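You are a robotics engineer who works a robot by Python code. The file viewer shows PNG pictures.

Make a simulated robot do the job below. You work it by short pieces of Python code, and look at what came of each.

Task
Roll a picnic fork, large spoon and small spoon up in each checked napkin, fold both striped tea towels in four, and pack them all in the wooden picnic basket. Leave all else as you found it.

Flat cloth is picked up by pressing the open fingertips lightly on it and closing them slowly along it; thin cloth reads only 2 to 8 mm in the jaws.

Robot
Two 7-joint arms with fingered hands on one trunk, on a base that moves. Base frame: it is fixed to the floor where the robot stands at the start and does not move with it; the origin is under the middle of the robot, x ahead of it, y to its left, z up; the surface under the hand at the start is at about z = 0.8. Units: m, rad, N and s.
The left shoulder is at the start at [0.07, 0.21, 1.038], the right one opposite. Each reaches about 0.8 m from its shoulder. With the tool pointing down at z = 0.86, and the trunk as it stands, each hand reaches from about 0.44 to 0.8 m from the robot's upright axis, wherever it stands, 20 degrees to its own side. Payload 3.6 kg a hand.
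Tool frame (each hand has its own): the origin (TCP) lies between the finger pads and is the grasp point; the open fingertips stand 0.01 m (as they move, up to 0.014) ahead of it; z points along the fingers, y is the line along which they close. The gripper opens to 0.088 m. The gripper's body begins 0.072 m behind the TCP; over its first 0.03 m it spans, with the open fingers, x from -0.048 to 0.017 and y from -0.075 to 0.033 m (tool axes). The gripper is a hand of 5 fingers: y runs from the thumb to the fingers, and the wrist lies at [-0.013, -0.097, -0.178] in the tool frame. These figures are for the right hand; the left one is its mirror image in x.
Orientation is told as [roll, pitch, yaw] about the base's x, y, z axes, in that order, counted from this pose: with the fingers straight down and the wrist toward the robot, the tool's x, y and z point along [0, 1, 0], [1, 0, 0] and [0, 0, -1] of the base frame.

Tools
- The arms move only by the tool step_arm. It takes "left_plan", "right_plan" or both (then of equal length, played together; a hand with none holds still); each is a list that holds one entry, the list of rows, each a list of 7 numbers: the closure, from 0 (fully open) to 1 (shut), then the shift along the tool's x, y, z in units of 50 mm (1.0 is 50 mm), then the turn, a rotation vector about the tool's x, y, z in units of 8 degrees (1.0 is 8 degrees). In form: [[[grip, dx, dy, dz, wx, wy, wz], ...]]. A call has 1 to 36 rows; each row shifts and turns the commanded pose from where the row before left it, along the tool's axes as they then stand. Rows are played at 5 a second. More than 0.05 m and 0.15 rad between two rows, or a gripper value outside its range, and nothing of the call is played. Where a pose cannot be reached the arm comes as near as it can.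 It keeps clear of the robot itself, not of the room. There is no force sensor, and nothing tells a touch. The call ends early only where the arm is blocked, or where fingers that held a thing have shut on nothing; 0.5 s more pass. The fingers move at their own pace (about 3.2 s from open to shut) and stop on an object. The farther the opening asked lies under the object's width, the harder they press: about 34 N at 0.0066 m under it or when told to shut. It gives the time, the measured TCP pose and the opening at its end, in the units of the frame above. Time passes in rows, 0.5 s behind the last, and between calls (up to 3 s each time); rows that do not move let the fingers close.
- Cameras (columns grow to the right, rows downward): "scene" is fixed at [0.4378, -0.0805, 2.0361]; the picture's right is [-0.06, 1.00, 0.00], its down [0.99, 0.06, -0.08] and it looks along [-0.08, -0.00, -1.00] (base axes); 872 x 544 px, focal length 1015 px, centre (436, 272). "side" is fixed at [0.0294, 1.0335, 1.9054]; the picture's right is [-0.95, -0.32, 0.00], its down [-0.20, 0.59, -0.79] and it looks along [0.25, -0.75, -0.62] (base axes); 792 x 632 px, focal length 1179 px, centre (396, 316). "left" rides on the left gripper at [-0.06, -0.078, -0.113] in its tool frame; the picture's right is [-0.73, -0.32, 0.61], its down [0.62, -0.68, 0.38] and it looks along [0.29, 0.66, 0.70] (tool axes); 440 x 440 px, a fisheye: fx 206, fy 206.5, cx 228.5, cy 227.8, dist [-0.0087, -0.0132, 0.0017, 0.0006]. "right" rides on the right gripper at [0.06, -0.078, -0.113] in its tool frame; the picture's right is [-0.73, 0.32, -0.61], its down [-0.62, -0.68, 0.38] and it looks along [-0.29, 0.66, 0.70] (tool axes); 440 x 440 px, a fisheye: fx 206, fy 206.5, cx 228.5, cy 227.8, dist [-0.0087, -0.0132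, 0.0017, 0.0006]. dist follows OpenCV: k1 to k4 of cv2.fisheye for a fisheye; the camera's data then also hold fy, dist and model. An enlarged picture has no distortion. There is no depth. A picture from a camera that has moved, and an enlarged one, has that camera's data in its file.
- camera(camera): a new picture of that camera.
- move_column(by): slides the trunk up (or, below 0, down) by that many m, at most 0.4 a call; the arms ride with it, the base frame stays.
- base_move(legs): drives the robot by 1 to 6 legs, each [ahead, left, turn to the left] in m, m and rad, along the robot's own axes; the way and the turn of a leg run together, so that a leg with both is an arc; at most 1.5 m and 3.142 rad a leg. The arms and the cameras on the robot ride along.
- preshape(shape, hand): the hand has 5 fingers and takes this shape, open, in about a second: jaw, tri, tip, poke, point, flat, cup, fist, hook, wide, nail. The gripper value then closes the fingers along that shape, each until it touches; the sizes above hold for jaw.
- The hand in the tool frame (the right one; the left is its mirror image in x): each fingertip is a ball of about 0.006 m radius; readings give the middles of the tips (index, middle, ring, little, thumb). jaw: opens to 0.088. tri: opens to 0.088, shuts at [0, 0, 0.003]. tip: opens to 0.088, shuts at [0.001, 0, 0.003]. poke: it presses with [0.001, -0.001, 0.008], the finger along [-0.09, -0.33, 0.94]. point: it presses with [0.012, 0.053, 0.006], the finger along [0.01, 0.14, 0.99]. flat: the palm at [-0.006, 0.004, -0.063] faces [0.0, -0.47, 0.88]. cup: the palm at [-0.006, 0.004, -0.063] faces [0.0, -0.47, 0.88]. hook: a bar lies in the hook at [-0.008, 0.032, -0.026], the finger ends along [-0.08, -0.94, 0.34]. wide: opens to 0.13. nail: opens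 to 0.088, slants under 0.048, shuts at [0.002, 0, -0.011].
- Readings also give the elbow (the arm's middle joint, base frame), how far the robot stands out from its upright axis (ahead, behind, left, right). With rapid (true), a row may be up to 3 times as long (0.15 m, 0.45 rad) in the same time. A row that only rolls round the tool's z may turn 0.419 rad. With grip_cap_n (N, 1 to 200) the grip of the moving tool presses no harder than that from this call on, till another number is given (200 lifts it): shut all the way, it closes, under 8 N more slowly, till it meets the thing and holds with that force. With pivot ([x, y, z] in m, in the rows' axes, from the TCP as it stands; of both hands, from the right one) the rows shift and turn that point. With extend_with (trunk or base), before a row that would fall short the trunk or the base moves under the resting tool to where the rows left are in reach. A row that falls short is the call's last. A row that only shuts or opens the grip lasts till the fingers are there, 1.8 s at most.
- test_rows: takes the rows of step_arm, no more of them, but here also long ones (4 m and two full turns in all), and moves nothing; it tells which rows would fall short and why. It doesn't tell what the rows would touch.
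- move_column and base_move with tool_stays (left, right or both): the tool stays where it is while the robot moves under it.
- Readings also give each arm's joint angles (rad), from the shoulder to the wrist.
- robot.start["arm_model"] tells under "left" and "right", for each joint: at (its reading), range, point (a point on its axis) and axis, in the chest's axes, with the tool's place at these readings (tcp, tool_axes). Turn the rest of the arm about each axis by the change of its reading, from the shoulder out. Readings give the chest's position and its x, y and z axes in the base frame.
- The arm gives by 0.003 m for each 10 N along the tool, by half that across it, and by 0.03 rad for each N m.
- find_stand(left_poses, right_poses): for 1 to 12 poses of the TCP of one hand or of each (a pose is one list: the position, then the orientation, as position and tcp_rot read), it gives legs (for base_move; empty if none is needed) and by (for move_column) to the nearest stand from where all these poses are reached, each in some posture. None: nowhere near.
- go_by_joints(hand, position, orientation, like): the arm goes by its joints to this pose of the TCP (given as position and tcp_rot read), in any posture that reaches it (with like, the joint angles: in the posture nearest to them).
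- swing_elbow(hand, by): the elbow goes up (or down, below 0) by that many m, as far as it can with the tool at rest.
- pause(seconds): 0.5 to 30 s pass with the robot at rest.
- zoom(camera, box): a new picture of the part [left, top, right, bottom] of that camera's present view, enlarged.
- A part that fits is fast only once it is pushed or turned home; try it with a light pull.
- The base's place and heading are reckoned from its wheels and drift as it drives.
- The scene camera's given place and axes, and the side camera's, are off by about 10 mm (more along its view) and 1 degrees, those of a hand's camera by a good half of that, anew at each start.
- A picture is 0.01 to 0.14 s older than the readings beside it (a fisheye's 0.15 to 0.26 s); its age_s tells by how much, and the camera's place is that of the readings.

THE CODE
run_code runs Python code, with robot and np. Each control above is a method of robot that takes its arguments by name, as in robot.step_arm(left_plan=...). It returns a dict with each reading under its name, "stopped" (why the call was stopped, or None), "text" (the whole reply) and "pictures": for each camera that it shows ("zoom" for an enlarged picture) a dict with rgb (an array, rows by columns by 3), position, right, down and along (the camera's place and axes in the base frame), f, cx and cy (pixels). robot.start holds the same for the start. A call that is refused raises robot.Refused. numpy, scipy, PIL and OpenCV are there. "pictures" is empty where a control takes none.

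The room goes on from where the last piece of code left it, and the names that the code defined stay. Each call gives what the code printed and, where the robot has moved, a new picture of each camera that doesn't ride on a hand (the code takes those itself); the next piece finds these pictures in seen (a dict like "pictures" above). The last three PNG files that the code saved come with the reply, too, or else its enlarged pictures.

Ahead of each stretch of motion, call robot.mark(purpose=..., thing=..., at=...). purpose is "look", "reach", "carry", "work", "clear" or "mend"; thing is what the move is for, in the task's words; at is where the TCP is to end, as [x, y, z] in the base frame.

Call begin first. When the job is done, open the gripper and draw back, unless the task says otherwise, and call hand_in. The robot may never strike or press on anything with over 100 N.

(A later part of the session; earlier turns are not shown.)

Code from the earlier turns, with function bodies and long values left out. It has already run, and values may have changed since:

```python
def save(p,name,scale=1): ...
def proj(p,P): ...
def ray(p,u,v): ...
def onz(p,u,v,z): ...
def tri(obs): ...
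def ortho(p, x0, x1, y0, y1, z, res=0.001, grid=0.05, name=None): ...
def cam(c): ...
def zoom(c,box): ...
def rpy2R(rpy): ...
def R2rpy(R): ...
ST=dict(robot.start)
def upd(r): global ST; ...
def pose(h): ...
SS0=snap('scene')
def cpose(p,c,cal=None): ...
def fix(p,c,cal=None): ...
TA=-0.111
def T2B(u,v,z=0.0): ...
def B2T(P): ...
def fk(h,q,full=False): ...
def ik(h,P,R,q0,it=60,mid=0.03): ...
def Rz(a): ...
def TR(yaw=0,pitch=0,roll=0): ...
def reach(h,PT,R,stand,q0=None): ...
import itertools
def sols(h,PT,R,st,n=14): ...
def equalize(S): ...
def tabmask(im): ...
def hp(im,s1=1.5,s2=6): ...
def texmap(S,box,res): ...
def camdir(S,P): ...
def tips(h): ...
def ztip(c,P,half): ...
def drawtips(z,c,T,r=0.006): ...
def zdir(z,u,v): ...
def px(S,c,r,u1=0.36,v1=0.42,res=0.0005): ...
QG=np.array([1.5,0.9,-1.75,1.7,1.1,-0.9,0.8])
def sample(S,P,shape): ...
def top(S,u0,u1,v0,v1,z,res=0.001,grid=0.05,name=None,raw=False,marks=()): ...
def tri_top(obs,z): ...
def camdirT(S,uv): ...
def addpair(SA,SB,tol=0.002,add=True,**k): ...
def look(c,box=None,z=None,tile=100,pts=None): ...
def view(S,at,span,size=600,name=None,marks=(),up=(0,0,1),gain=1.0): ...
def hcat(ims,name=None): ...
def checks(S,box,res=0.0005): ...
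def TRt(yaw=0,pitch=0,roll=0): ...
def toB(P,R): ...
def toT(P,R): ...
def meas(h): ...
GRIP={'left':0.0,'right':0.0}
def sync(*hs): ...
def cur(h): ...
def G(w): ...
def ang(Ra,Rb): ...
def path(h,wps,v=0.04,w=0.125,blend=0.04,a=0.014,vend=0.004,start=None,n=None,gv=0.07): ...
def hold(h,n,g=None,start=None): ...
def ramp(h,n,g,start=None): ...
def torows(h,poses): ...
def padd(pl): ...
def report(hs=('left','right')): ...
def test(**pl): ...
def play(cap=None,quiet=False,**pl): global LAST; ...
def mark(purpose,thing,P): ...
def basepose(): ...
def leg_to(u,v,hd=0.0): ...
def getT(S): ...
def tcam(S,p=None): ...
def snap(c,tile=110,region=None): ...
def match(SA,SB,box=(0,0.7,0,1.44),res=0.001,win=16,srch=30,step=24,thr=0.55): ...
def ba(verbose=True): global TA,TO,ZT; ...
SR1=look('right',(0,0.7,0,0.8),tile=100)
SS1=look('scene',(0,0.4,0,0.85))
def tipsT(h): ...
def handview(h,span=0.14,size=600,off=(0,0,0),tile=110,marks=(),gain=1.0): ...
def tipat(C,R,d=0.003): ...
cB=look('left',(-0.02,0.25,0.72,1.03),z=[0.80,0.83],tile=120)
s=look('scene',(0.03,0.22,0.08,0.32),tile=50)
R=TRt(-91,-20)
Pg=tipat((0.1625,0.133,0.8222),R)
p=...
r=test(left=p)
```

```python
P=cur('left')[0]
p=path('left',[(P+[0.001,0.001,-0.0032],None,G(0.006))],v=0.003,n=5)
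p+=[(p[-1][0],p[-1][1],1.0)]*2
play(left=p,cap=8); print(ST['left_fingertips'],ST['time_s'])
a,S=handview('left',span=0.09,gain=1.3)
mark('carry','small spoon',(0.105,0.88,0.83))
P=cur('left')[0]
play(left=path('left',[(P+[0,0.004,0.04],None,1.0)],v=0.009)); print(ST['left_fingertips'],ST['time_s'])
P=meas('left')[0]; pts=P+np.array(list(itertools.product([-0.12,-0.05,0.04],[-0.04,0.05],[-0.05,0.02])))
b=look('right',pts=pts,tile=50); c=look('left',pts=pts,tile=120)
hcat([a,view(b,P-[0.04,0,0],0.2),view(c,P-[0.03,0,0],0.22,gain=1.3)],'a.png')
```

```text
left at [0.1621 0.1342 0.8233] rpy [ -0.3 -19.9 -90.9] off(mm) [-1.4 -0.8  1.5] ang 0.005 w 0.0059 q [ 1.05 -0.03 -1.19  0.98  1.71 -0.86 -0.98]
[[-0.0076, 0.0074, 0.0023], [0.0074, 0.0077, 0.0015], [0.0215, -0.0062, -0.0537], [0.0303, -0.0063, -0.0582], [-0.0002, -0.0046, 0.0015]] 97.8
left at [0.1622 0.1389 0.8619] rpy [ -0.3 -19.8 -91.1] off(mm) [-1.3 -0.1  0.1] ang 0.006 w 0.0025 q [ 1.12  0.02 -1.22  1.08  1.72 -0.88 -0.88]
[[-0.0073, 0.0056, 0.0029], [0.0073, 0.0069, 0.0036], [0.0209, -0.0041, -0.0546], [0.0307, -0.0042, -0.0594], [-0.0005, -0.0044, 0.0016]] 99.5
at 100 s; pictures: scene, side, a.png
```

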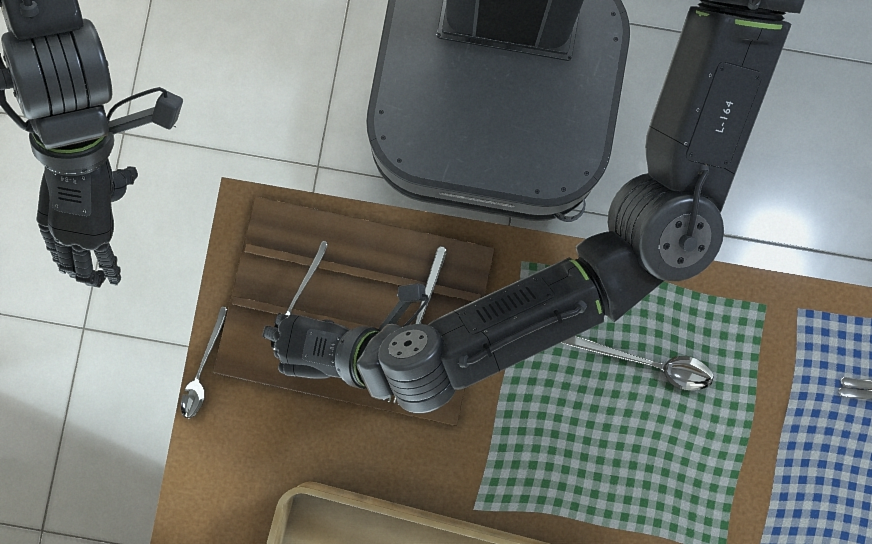

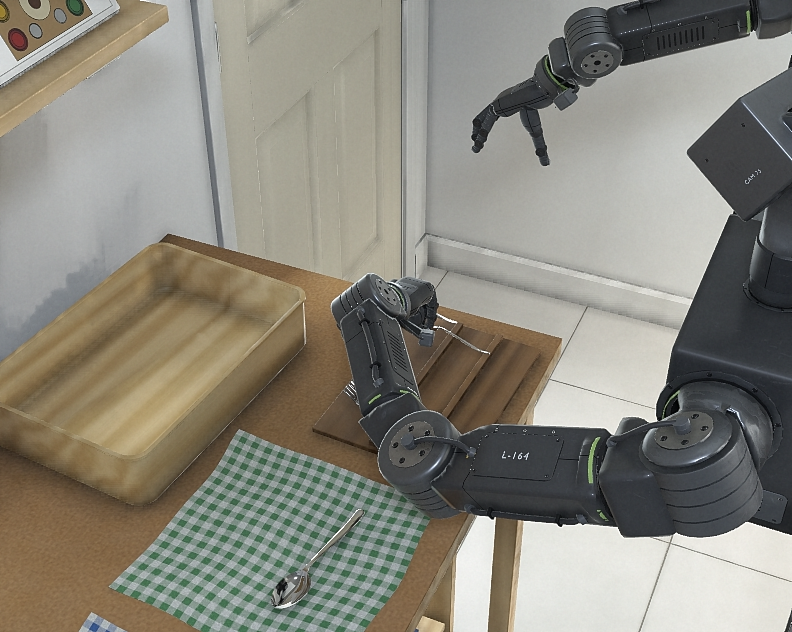

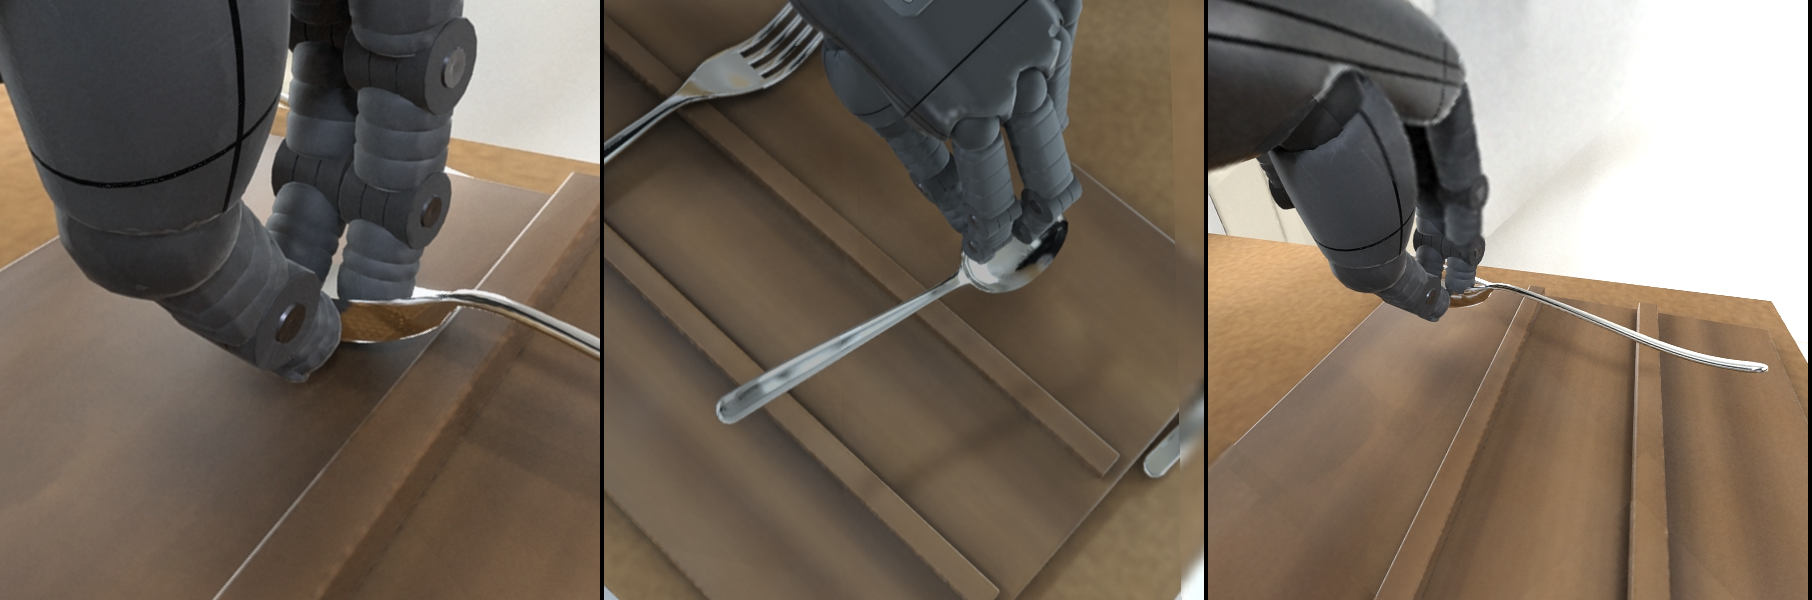

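```python
R=TRt(16,-20)
p=path('left',[((0.16,0.19,0.885),TRt(-86,-20),1.0),((0.14,0.60,0.89),TRt(-25,-20),1.0),((0.097,0.886,0.878),R,1.0),((0.097,0.886,0.837),R,1.0,0.012)],v=0.044)
r=test(left=p)
if 'every row' in r['text']:
    play(left=p,cap=8); print(ST['left_fingertips'],ST['time_s'])
    c=look('left',(-0.02,0.25,0.72,1.03),z=[0.80,0.84],tile=120)
    hcat([view(c,(0.1,0.87,0.82),0.24)],'a.png')
```

```text
test n=23: every row is in reach
left fingertips at the last pose, as now bent (base frame): [[0.435, 0.508, 0.836], [0.433, 0.522, 0.837], [0.401, 0.53, 0.887], [0.397, 0.54, 0.891], [0.423, 0.513, 0.833]]
left at [0.097  0.8878 0.8372] rpy [ -0.2 -19.8  15.9] off(mm) [0.  1.8 0.2] ang 0.006 w 0.0022 q [ 0.9   1.7  -1.46  1.75  0.12 -0.28  1.61]
[[-0.0073, 0.0056, 0.0029], [0.008, 0.0061, 0.003], [0.0209, -0.0041, -0.0546], [0.0307, -0.0042, -0.0594], [-0.0005, -0.0044, 0.0016]] 104.8
at 105 s; pictures: scene, side, a.png
```

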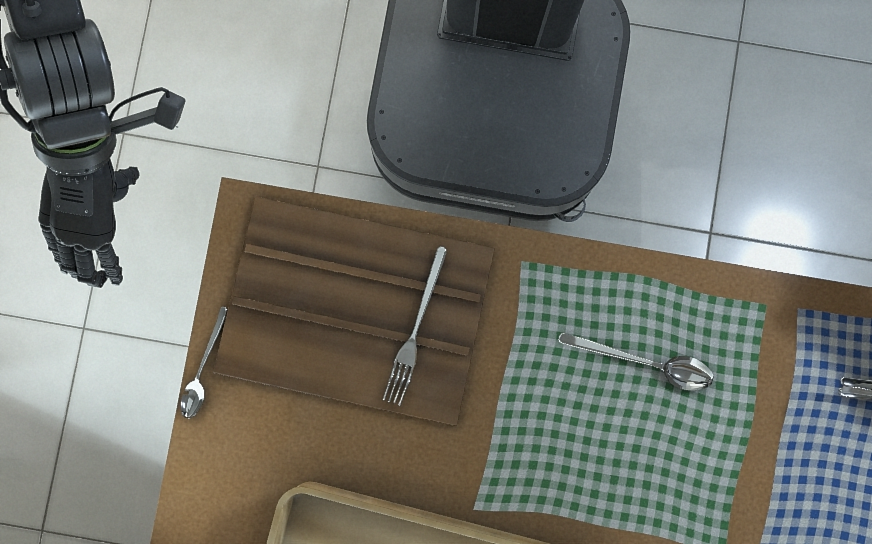

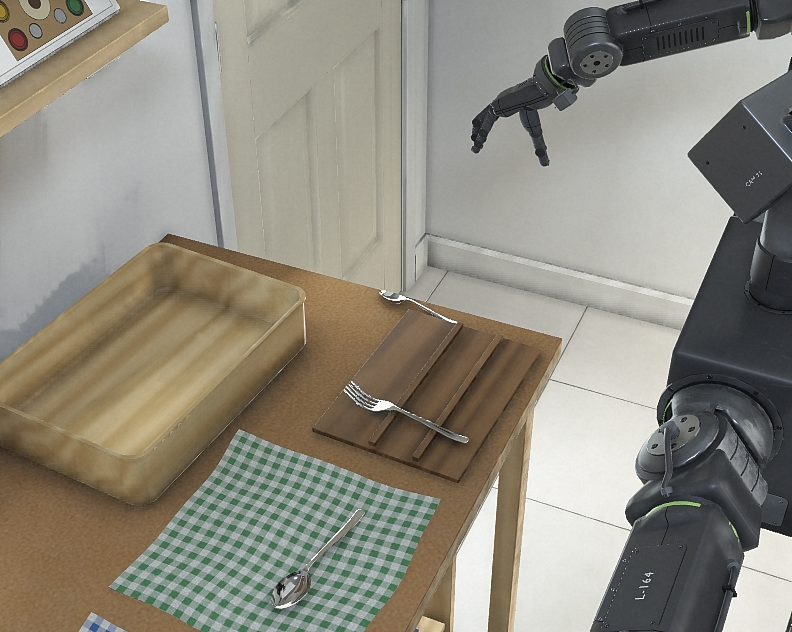

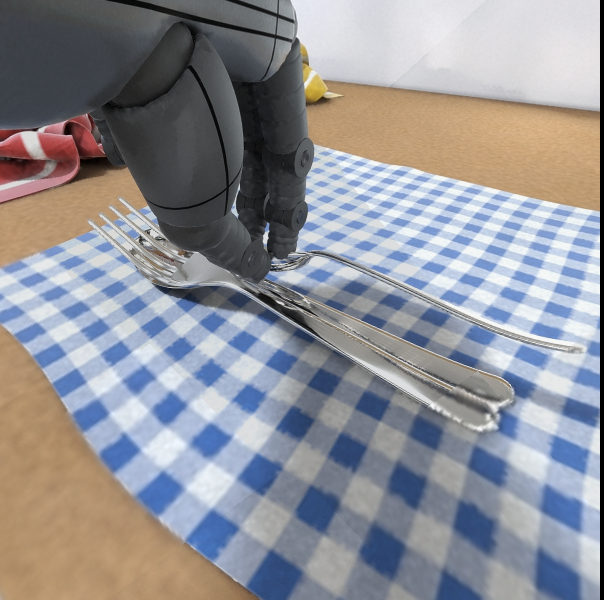

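```python
p=path('left',[((0.098,0.886,0.8335),None,1.0)],v=0.004)
p+=ramp('left',3,G(0.02),start=p[-1])
play(left=p,quiet=True)
mark('clear','small spoon',(0.10,0.82,0.92))
play(left=path('left',[((0.094,0.885,0.856),None,G(0.024),0.01),((0.10,0.82,0.92),TRt(0,0),G(0.024))],v=0.03,blend=0.015))
cB=look('left',(-0.02,0.25,0.72,1.03),z=[0.80,0.83],tile=120)
view(cB,(0.105,0.88,0.815),0.28,name='a.png')
st=(*basepose()[:2],0,ST['chest position'][2])
for nm,PT,R in[('fork',(0.122,0.274,0.87),TRt(83.5,0,-25)),('forkg',(0.131,0.274,0.824),TRt(83.5,0,-25)),('green',(0.12,0.52,0.83),TRt(5,0,-20)),('green',(0.12,0.52,0.83),TRt(5,0,-5)),('loose',(0.26,0.03,0.815),TRt(84,-20)),('loose2',(0.26,0.03,0.815),TRt(84,20)),('loose3',(0.235,0.03,0.812),TRt(81,0))]:
    q,e,m,pts=reach('right',PT,Rz(TA)@R,st,QG); print(nm,q.round(2),round(e,3),round(m,2))
```

```text
left at [0.1002 0.8202 0.9205] rpy [-0.1  0.  -0.1] off(mm) [0.2 0.2 0.5] ang 0.003 w 0.0238 q [ 0.39  1.73 -0.59  1.79  1.56 -0.72  0.19]
fork [ 1.43  0.78 -1.68  2.05  1.03 -0.73 -0.14] 0.0 0.46
forkg [ 1.34  0.75 -1.71  1.96  0.94 -0.65 -0.15] 0.0 0.55
green [ 1.53 -0.39 -1.99  0.98  1.07 -1.4   1.43] 0.096 0.01
green [ 1.56 -0.34 -1.95  1.21  1.02 -1.29  1.64] 0.0 0.06
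loose [ 1.19  0.61 -1.26  0.47  2.33 -1.4  -1.79] 0.037 0.01
loose2 [ 1.44  0.51 -1.73  0.66  1.98 -1.28 -1.4 ] 0.0 0.13
loose3 [ 1.29  0.72 -1.47  0.82  2.13 -1.25 -1.49] 0.0 0.16
at 110 s; pictures: scene, side, a.png
```

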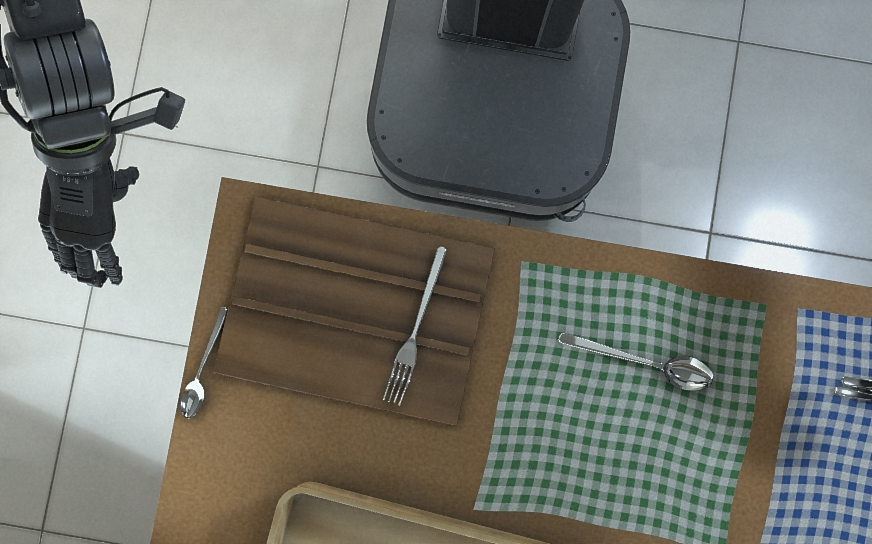

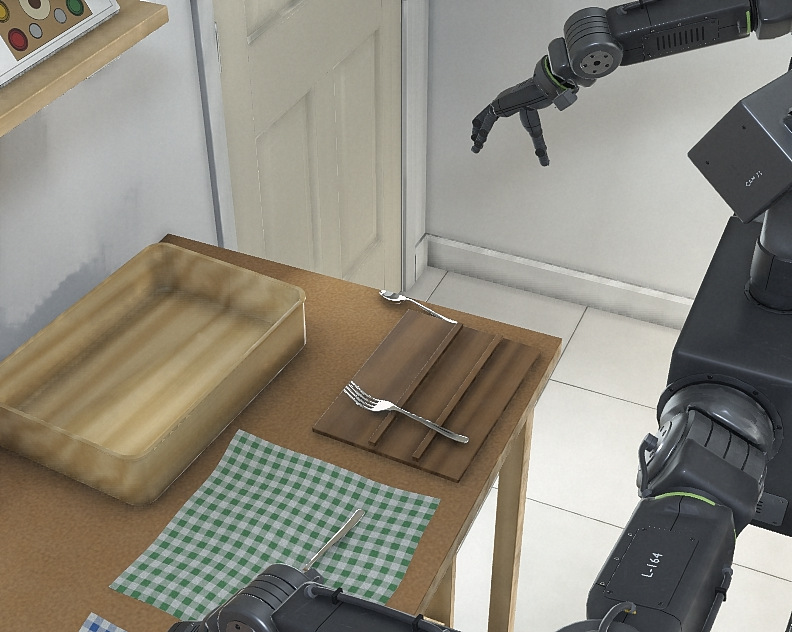

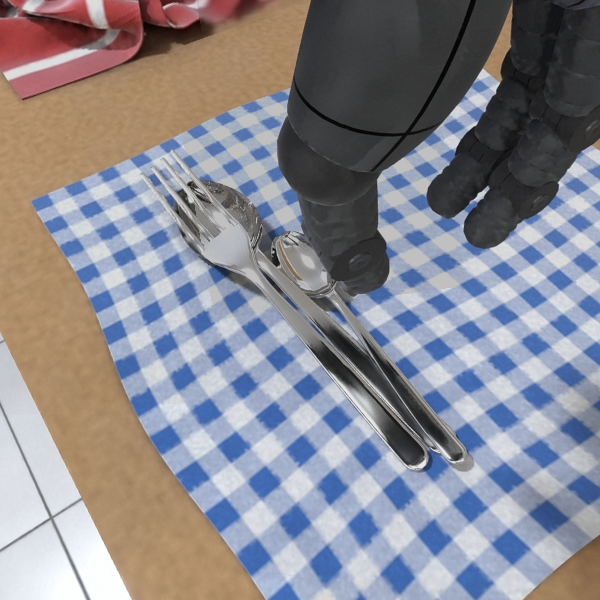

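```python
s=look('scene',(0.08,0.17,0.43,0.65),tile=50); d=look('side',(0.08,0.17,0.43,0.65),tile=50); c=look('left',(0.08,0.17,0.43,0.65),tile=60); b=look('right',(0.08,0.17,0.43,0.65),tile=40)
hcat([top(s,0.06,0.2,0.42,0.66,0.81,res=0.0004,grid=0.02),view(d,(0.12,0.55,0.81),0.2,400),view(c,(0.12,0.55,0.81),0.2,400),view(b,(0.12,0.55,0.81),0.2,400)],'a.png')
def rr(h,PT,R,st,q0=QG):
    q,e,m,pts=reach(h,PT,Rz(TA)@R,st,q0); return round(m,2) if e<0.002 else round(-e,3)
for zc in(1.06,1.118):
    st=(-0.364,0.322,0,zc)
    print(zc,[(y,p,rr('right',(0.258,0.022,0.815),TRt(y,p),st)) for y in(55,65,75) for p in(-20,-10)])
for st in[(-0.364,0.322,0,1.118),(-0.38,0.45,0,1.118),(-0.40,0.535,0,1.118),(-0.40,0.535,0,1.06)]:
    print(st,[(v,y,p,rr('right',(0.11,v,0.83),TRt(y,p),st)) for v in(0.46,0.52) for y in(-18,-5) for p in(-20,0)])
```

```text
1.06 [(55, -20, np.float64(0.45)), (55, -10, np.float64(0.43)), (65, -20, np.float64(0.23)), (65, -10, np.float64(0.26)), (75, -20, np.float64(0.01)), (75, -10, np.float64(0.08))]
1.118 [(55, -20, np.float64(0.46)), (55, -10, np.float64(0.47)), (65, -20, np.float64(0.23)), (65, -10, np.float64(0.28)), (75, -20, np.float64(-0.039)), (75, -10, np.float64(0.08))]
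(-0.364, 0.322, 0, 1.118) [(0.46, -18, -20, np.float64(-0.056)), (0.46, -18, 0, np.float64(0.1)), (0.46, -5, -20, np.float64(0.01)), (0.46, -5, 0, np.float64(0.16)), (0.52, -18, -20, np.float64(-0.133)), (0.52, -18, 0, np.float64(-0.037)), (0.52, -5, -20, np.float64(-0.044)), (0.52, -5, 0, np.float64(0.04))]
(-0.38, 0.45, 0, 1.118) [(0.46, -18, -20, np.float64(0.01)), (0.46, -18, 0, np.float64(0.16)), (0.46, -5, -20, np.float64(0.01)), (0.46, -5, 0, np.float64(0.19)), (0.52, -18, -20, np.float64(0.01)), (0.52, -18, 0, np.float64(0.15)), (0.52, -5, -20, np.float64(0.01)), (0.52, -5, 0, np.float64(0.19))]
(-0.4, 0.535, 0, 1.118) [(0.46, -18, -20, np.float64(-0.003)), (0.46, -18, 0, np.float64(0.15)), (0.46, -5, -20, np.float64(-0.022)), (0.46, -5, 0, np.float64(0.19)), (0.52, -18, -20, np.float64(0.01)), (0.52, -18, 0, np.float64(0.16)), (0.52, -5, -20, np.float64(-0.003)), (0.52, -5, 0, np.float64(0.2))]
(-0.4, 0.535, 0, 1.06) [(0.46, -18, -20, np.float64(0.02)), (0.46, -18, 0, np.float64(0.17)), (0.46, -5, -20, np.float64(0.02)), (0.46, -5, 0, np.float64(0.21)), (0.52, -18, -20, np.float64(0.05)), (0.52, -18, 0, np.float64(0.19)), (0.52, -5, -20, np.float64(0.05)), (0.52, -5, 0, np.float64(0.22))]
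at 110 s; pictures: a.png
```

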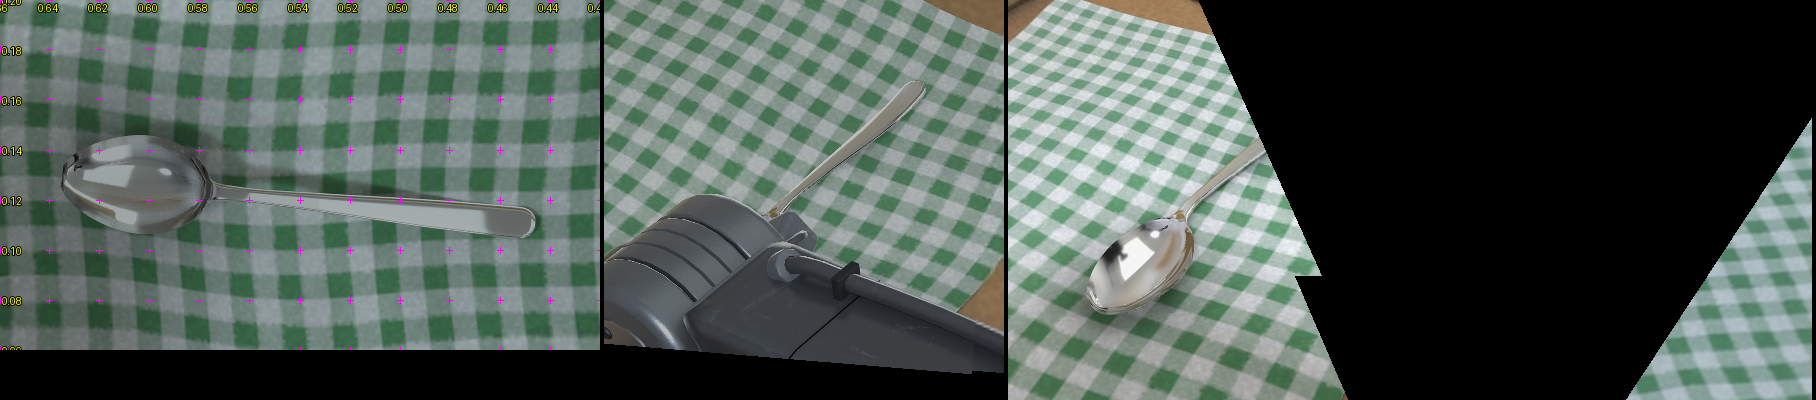

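```python
st=(*basepose()[:2],0,ST['chest position'][2])
R=TRt(65,-20); Pa=np.array([0.25,0.015,0.90])
q,e,m,pts=reach('right',Pa,Rz(TA)@R,st,QG); print(q,e,m,pts[3])
mark('reach','small spoon',(0.256,0.021,0.8175))
upd(robot.preshape(shape='tri',hand='right'))
Pb,Rb=toB(Pa,R)
r=upd(robot.go_by_joints(hand='right',position=[float(x) for x in Pb],orientation=[float(x) for x in R2rpy(Rb)],like=[float(x) for x in q])); print(r['stopped']); sync('right'); report(['right']); print(ST['time_s'])
SR2=look('right',(0.0,0.45,0.0,0.45),tile=90)
addpair(SR2,SS1,srch=12,add=False); addpair(SR2,SR1,srch=12,add=False)
hcat([top(SR2,0.13,0.33,-0.03,0.13,0.8125,res=0.0003,grid=0.02),top(SS0,0.13,0.33,-0.03,0.13,0.8125,res=0.0003,grid=0.02),view(SR2,(0.25,0.028,0.81),0.12)],'a.png')
```

```text
[ 1.1407  0.8865 -1.0528  0.9868  2.1952 -1.1822 -1.3042] 3.463929521704491e-16 0.23148460596769826 [-0.0947 -0.1093  1.0436]
None
right at [0.2499 0.0144 0.9002] rpy [  0.3 -20.1  65. ] off(mm) [0. 0. 0.] ang 0.000 w 0.0865 q [ 1.14  0.9  -1.06  1.    2.21 -1.19 -1.31]
113.8
right scene 54 50 shift [0.0008 0.0023] sd [0.0003 0.0003] score 0.79
right right 59 54 shift [0.0012 0.0019] sd [0.0004 0.0003] score 0.83
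at 114 s; pictures: scene, side, a.png
```

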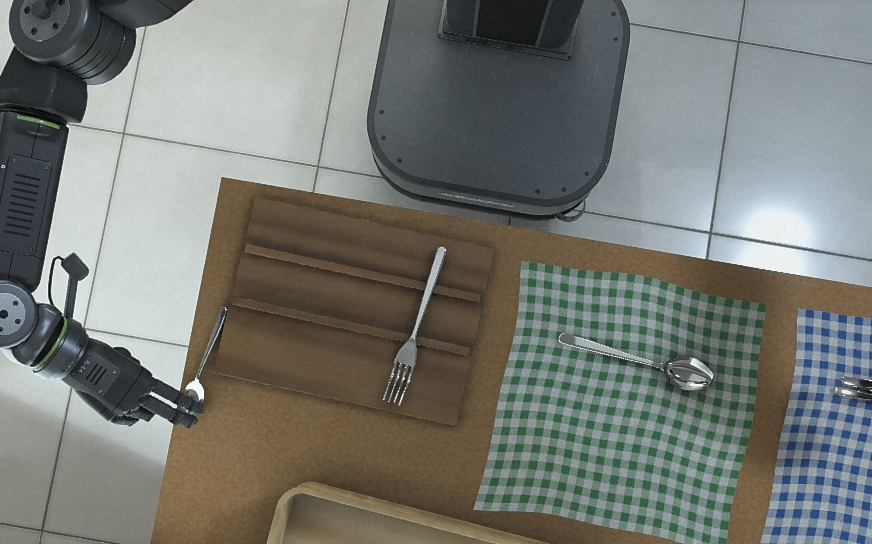

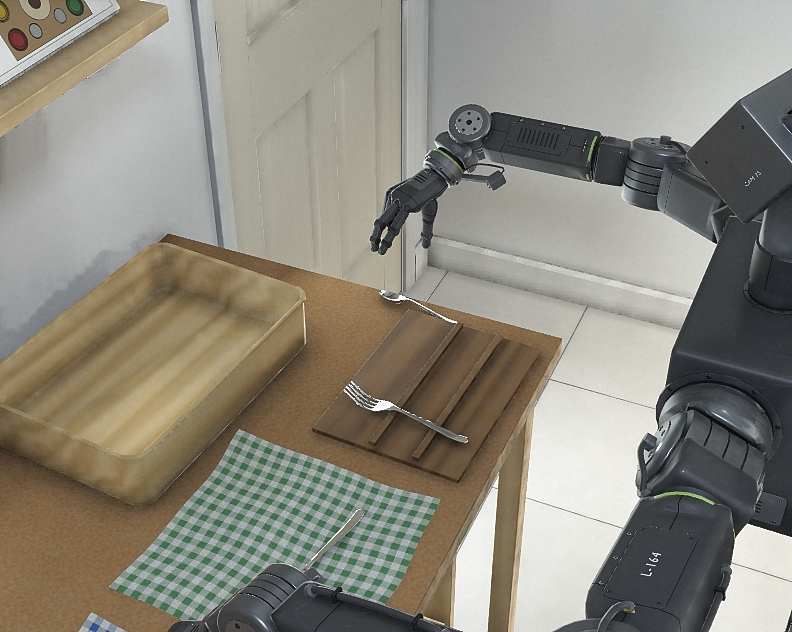

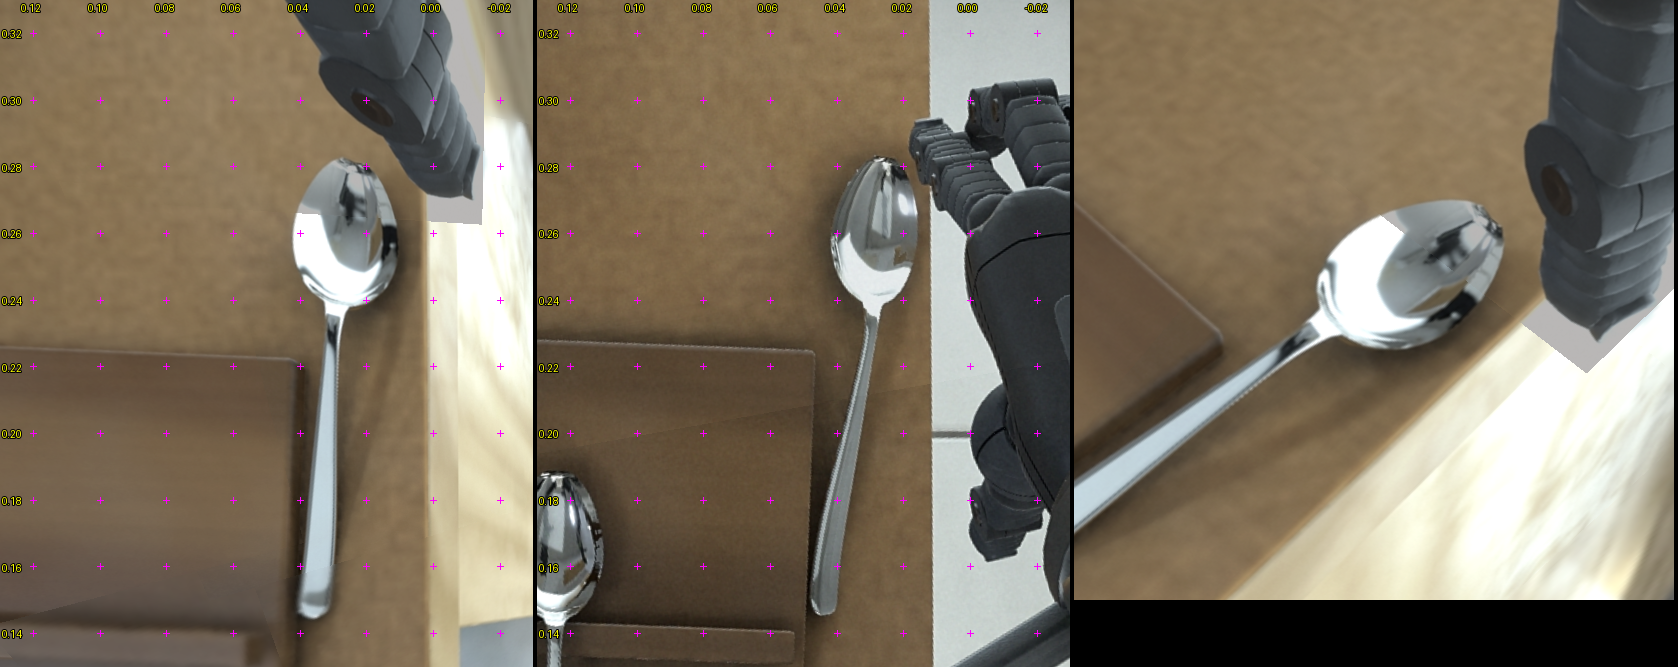

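```python
R=TRt(66,-20); Pg=tipat((0.2555,0.0195,0.8148),R)
GRIP['right']=0.0
p=path('right',[(Pg+[0,0,0.03],R,G(0.023)),(Pg,R,G(0.023),0.009)],v=0.03,blend=0.015)
r=test(right=p)
if 'every row' in r['text']:
    play(right=p,cap=8); print(ST['right_fingertips'])
    a,S=handview('right',span=0.09,gain=1.3); d=look('side',(0.2,0.3,0,0.06),z=[0.8,0.85],tile=40)
    hcat([a,view(d,(0.255,0.025,0.82),0.12)],'a.png')
```

```text
test n=16: every row is in reach
right fingertips at the last pose, as now bent (base frame): [[0.506, -0.322, 0.832], [0.518, -0.328, 0.832], [0.495, -0.395, 0.859], [0.502, -0.402, 0.864], [0.465, -0.406, 0.8]]
right at [0.2559 0.0186 0.8182] rpy [ -0.2 -19.9  66.2] off(mm) [0.8 0.  0.6] ang 0.005 w 0.0227 q [ 1.04  0.76 -1.01  0.77  2.2  -1.19 -1.52]
[[0.0079, 0.0173, 0.0026], [-0.0083, 0.0168, 0.0029], [-0.0205, -0.0057, -0.047], [-0.0298, -0.0067, -0.052], [-0.0004, -0.0176, 0.0025]]
at 117 s; pictures: scene, side, a.png
```

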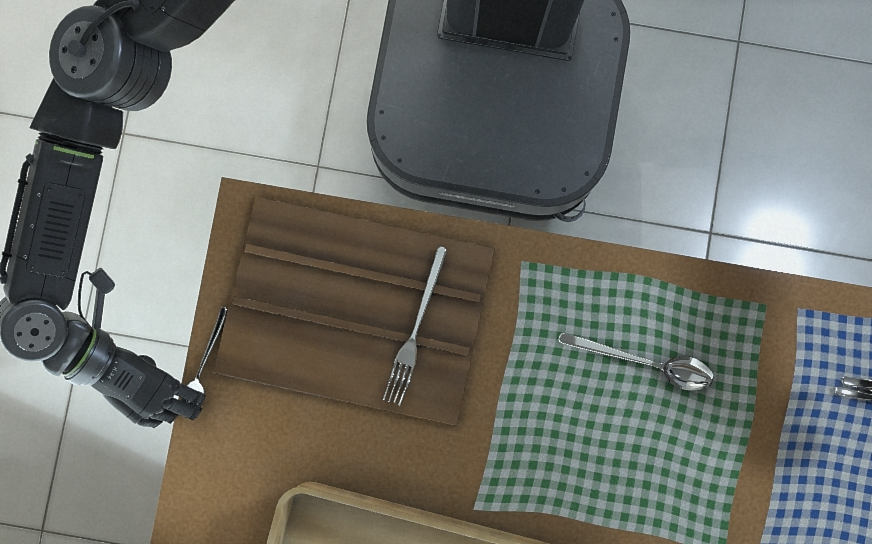

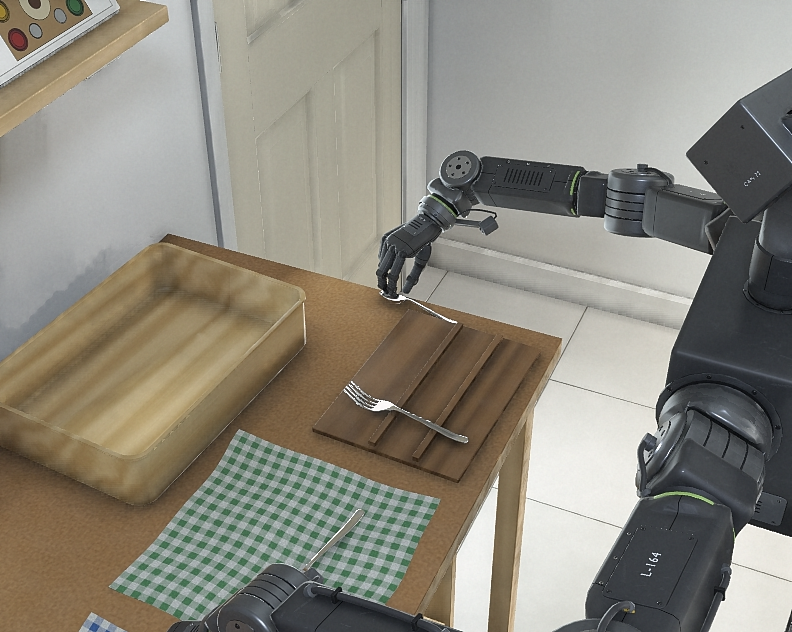

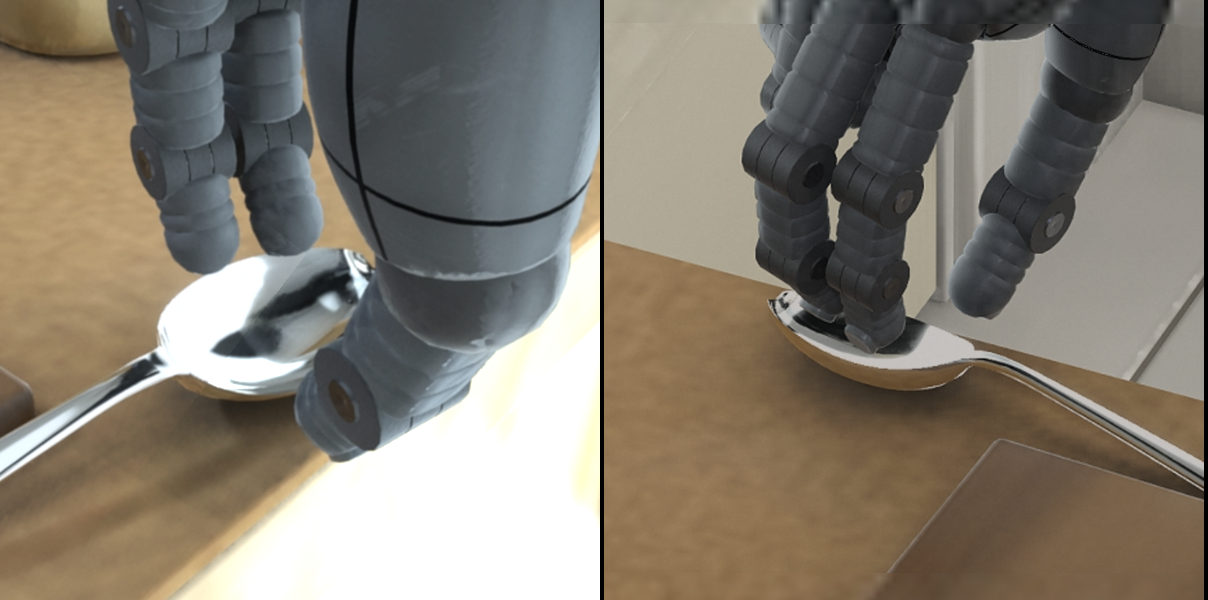

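```python
P=cur('right')[0]
p=path('right',[(P+[0.001,0.0025,-0.0035],None,G(0.006))],v=0.003,n=5)
p+=[(p[-1][0],p[-1][1],1.0)]*2
play(right=p,cap=8); print(ST['right_fingertips'],ST['time_s'])
a,S=handview('right',span=0.09,gain=1.1); d=look('side',(0.2,0.3,0,0.06),z=[0.8,0.85],tile=40)
hcat([a,view(d,(0.245,0.025,0.82),0.14)],'a.png')
```

```text
right at [0.257  0.0208 0.8141] rpy [ -0.2 -19.8  66.2] off(mm) [ 0.9 -0.2 -0. ] ang 0.005 w 0.0 q [ 1.03  0.75 -1.01  0.75  2.2  -1.19 -1.53]
[[0.0068, 0.0033, 0.0014], [-0.0065, 0.0018, 0.0027], [-0.021, -0.0061, -0.0504], [-0.03, -0.0068, -0.0556], [-0.0007, -0.0017, 0.0018]] 121.2
at 121 s; pictures: scene, side, a.png
```

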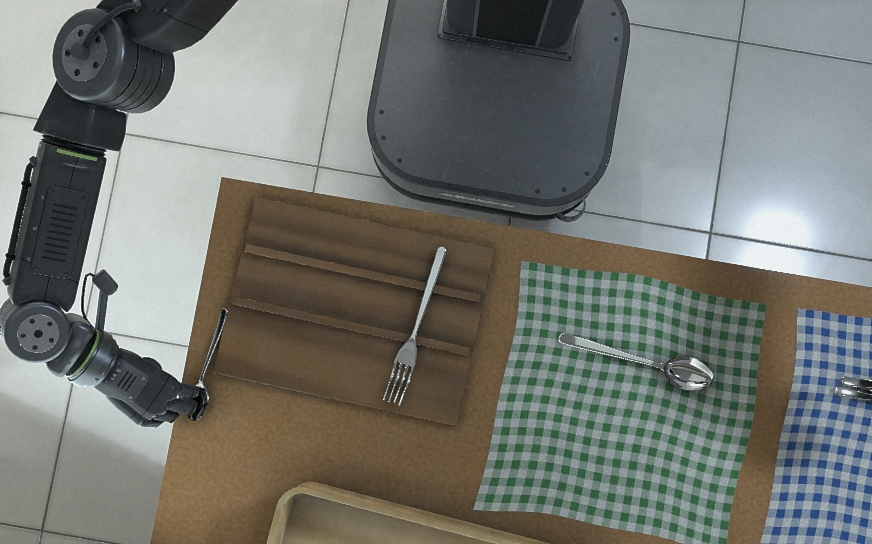

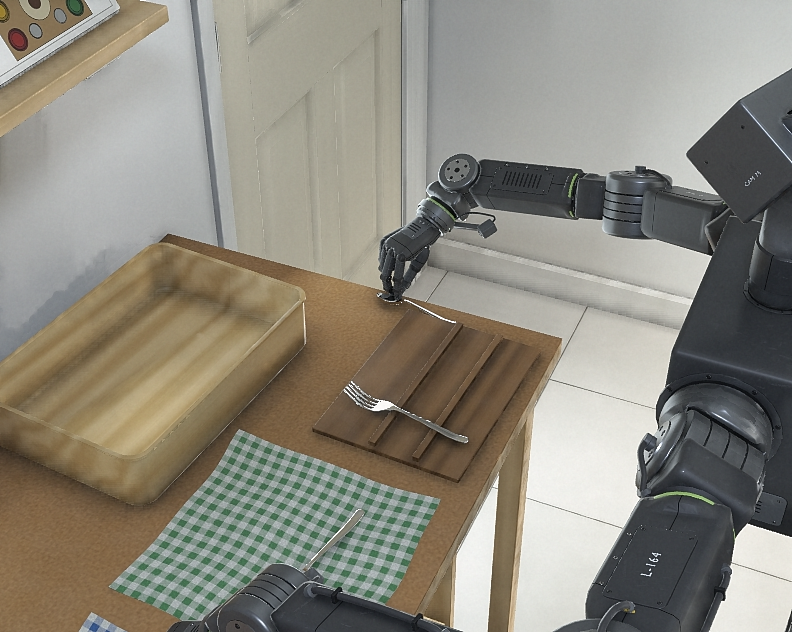

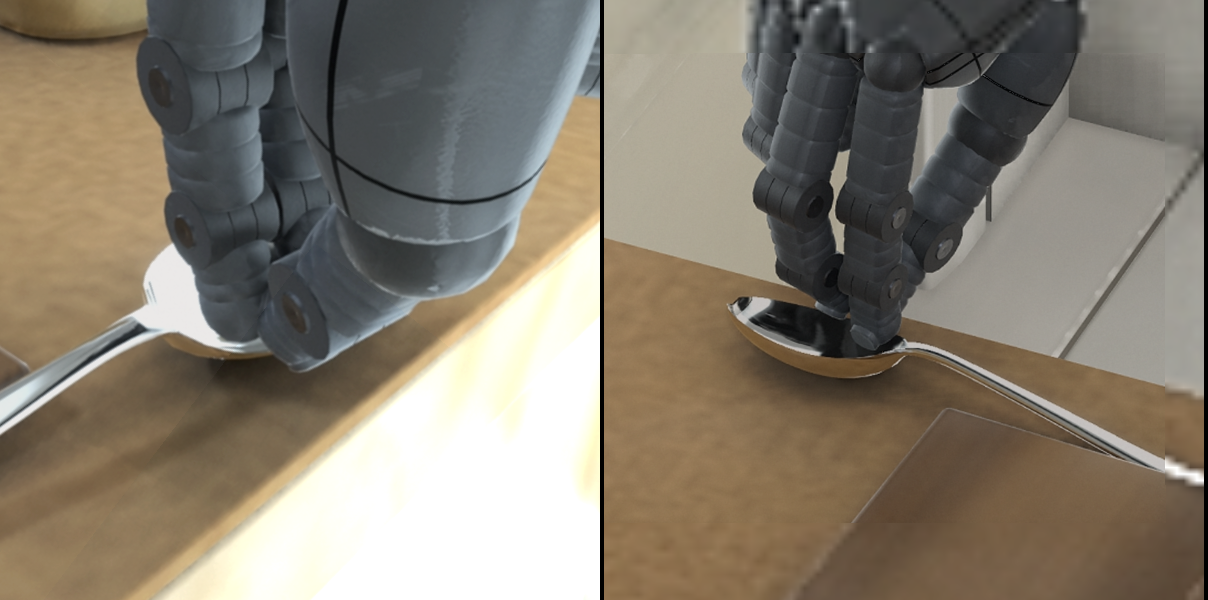

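```python
R=TRt(66,-22); Pg=tipat((0.2585,0.0265,0.8135),R)
mark('mend','small spoon',Pg)
p=path('right',[(Pg+[0,-0.003,0.005],R,G(0.014)),(Pg,R,G(0.024))],v=0.004,blend=0.003)
p+=[p[-1]]
play(right=p,cap=8); print(ST['right_fingertips'],tipsT('right')[[0,1,4]])
a,S=handview('right',span=0.09,gain=1.1,marks=tipsT('right')[[0,1,4]]); d=look('side',(0.2,0.3,0,0.06),z=[0.8,0.85],tile=40)
hcat([a,view(d,(0.255,0.03,0.815),0.09,marks=tipsT('right')[[0,1,4]])],'a.png')
```

```text
right at [0.2588 0.0253 0.8168] rpy [ -0.1 -22.   66.2] off(mm) [ 0.8 -0.2  0.5] ang 0.003 w 0.0235 q [ 1.02  0.74 -0.99  0.74  2.22 -1.2  -1.55]
[[0.0073, 0.0176, 0.0025], [-0.0074, 0.0185, 0.0029], [-0.0206, -0.0054, -0.0472], [-0.0312, -0.0072, -0.0524], [-0.0001, -0.0186, 0.0025]] [[0.2592 0.044  0.8211]
 [0.273  0.0389 0.8211]
 [0.2524 0.0103 0.8075]]
at 123 s; pictures: scene, side, a.png
```

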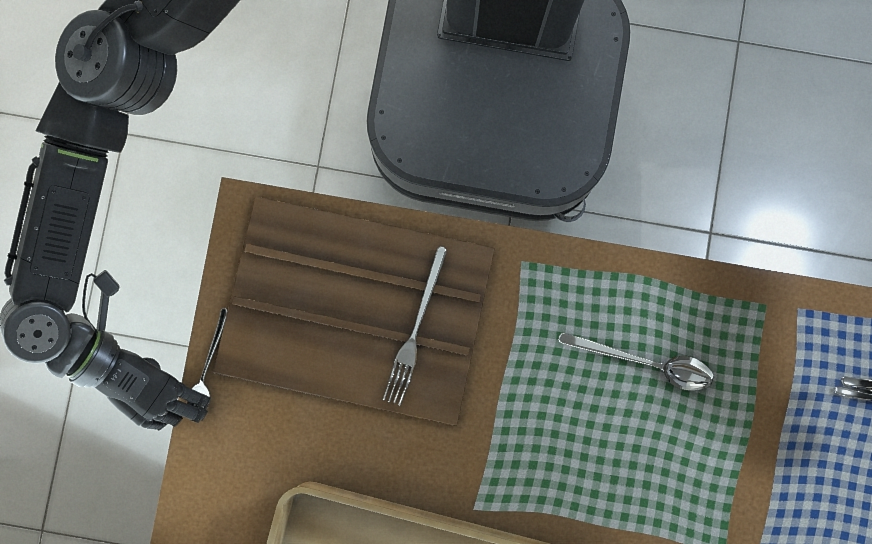

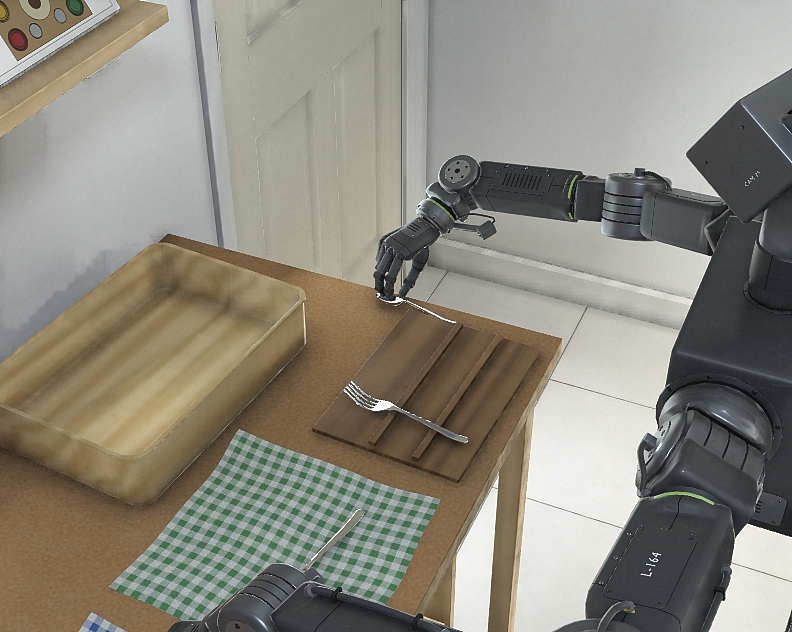

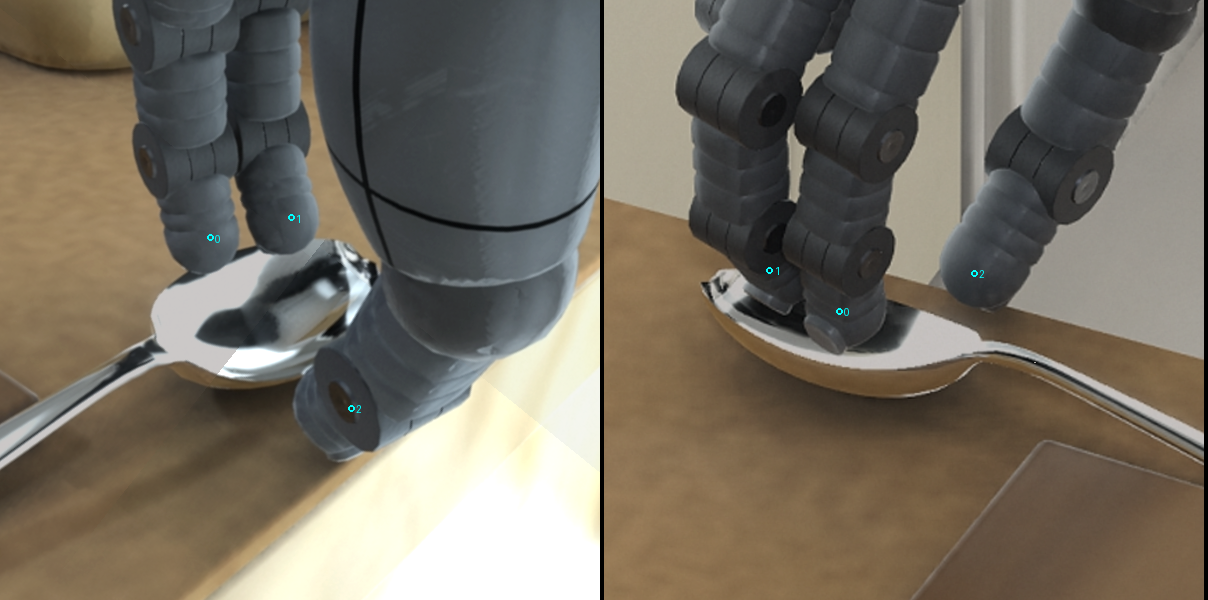

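```python
R=TRt(68,-10); Pg=tipat((0.259,0.0245,0.8105),R)
p=path('right',[(Pg,R,G(0.022))],v=0.003)
play(right=p,cap=8); print(tipsT('right')[[0,1,4]])
a,S=handview('right',span=0.09,gain=1.1)
p=path('right',[(Pg+[0.0005,0.001,-0.0015],None,G(0.006))],v=0.003,n=4)
p+=[(p[-1][0],p[-1][1],1.0)]*2
play(right=p,cap=8); print(ST['right_fingertips'],ST['time_s'])
b,S=handview('right',span=0.09,gain=1.1); d=look('side',(0.2,0.3,0,0.06),z=[0.8,0.85],tile=40)
hcat([a,b,view(d,(0.245,0.03,0.815),0.12)],'a.png')
```

```text
right at [0.2599 0.0249 0.8136] rpy [ -0.3 -10.   67.9] off(mm) [1.1 0.9 0.1] ang 0.005 w 0.023 q [ 1.14  0.74 -1.16  0.78  2.09 -1.18 -1.42]
[[0.2605 0.0438 0.8133]
 [0.2732 0.0387 0.8134]
 [0.2533 0.0083 0.8079]]
right at [0.26   0.0262 0.8139] rpy [ -0.3 -10.1  68. ] off(mm) [0.6 1.2 1.9] ang 0.005 w 0.0095 q [ 1.14  0.73 -1.16  0.78  2.09 -1.18 -1.42]
[[0.0067, 0.008, 0.0021], [-0.0074, 0.0088, 0.0027], [-0.0213, -0.0063, -0.0509], [-0.0304, -0.0059, -0.0573], [-0.0001, -0.0068, 0.0014]] 127.1
at 127 s; pictures: scene, side, a.png
```

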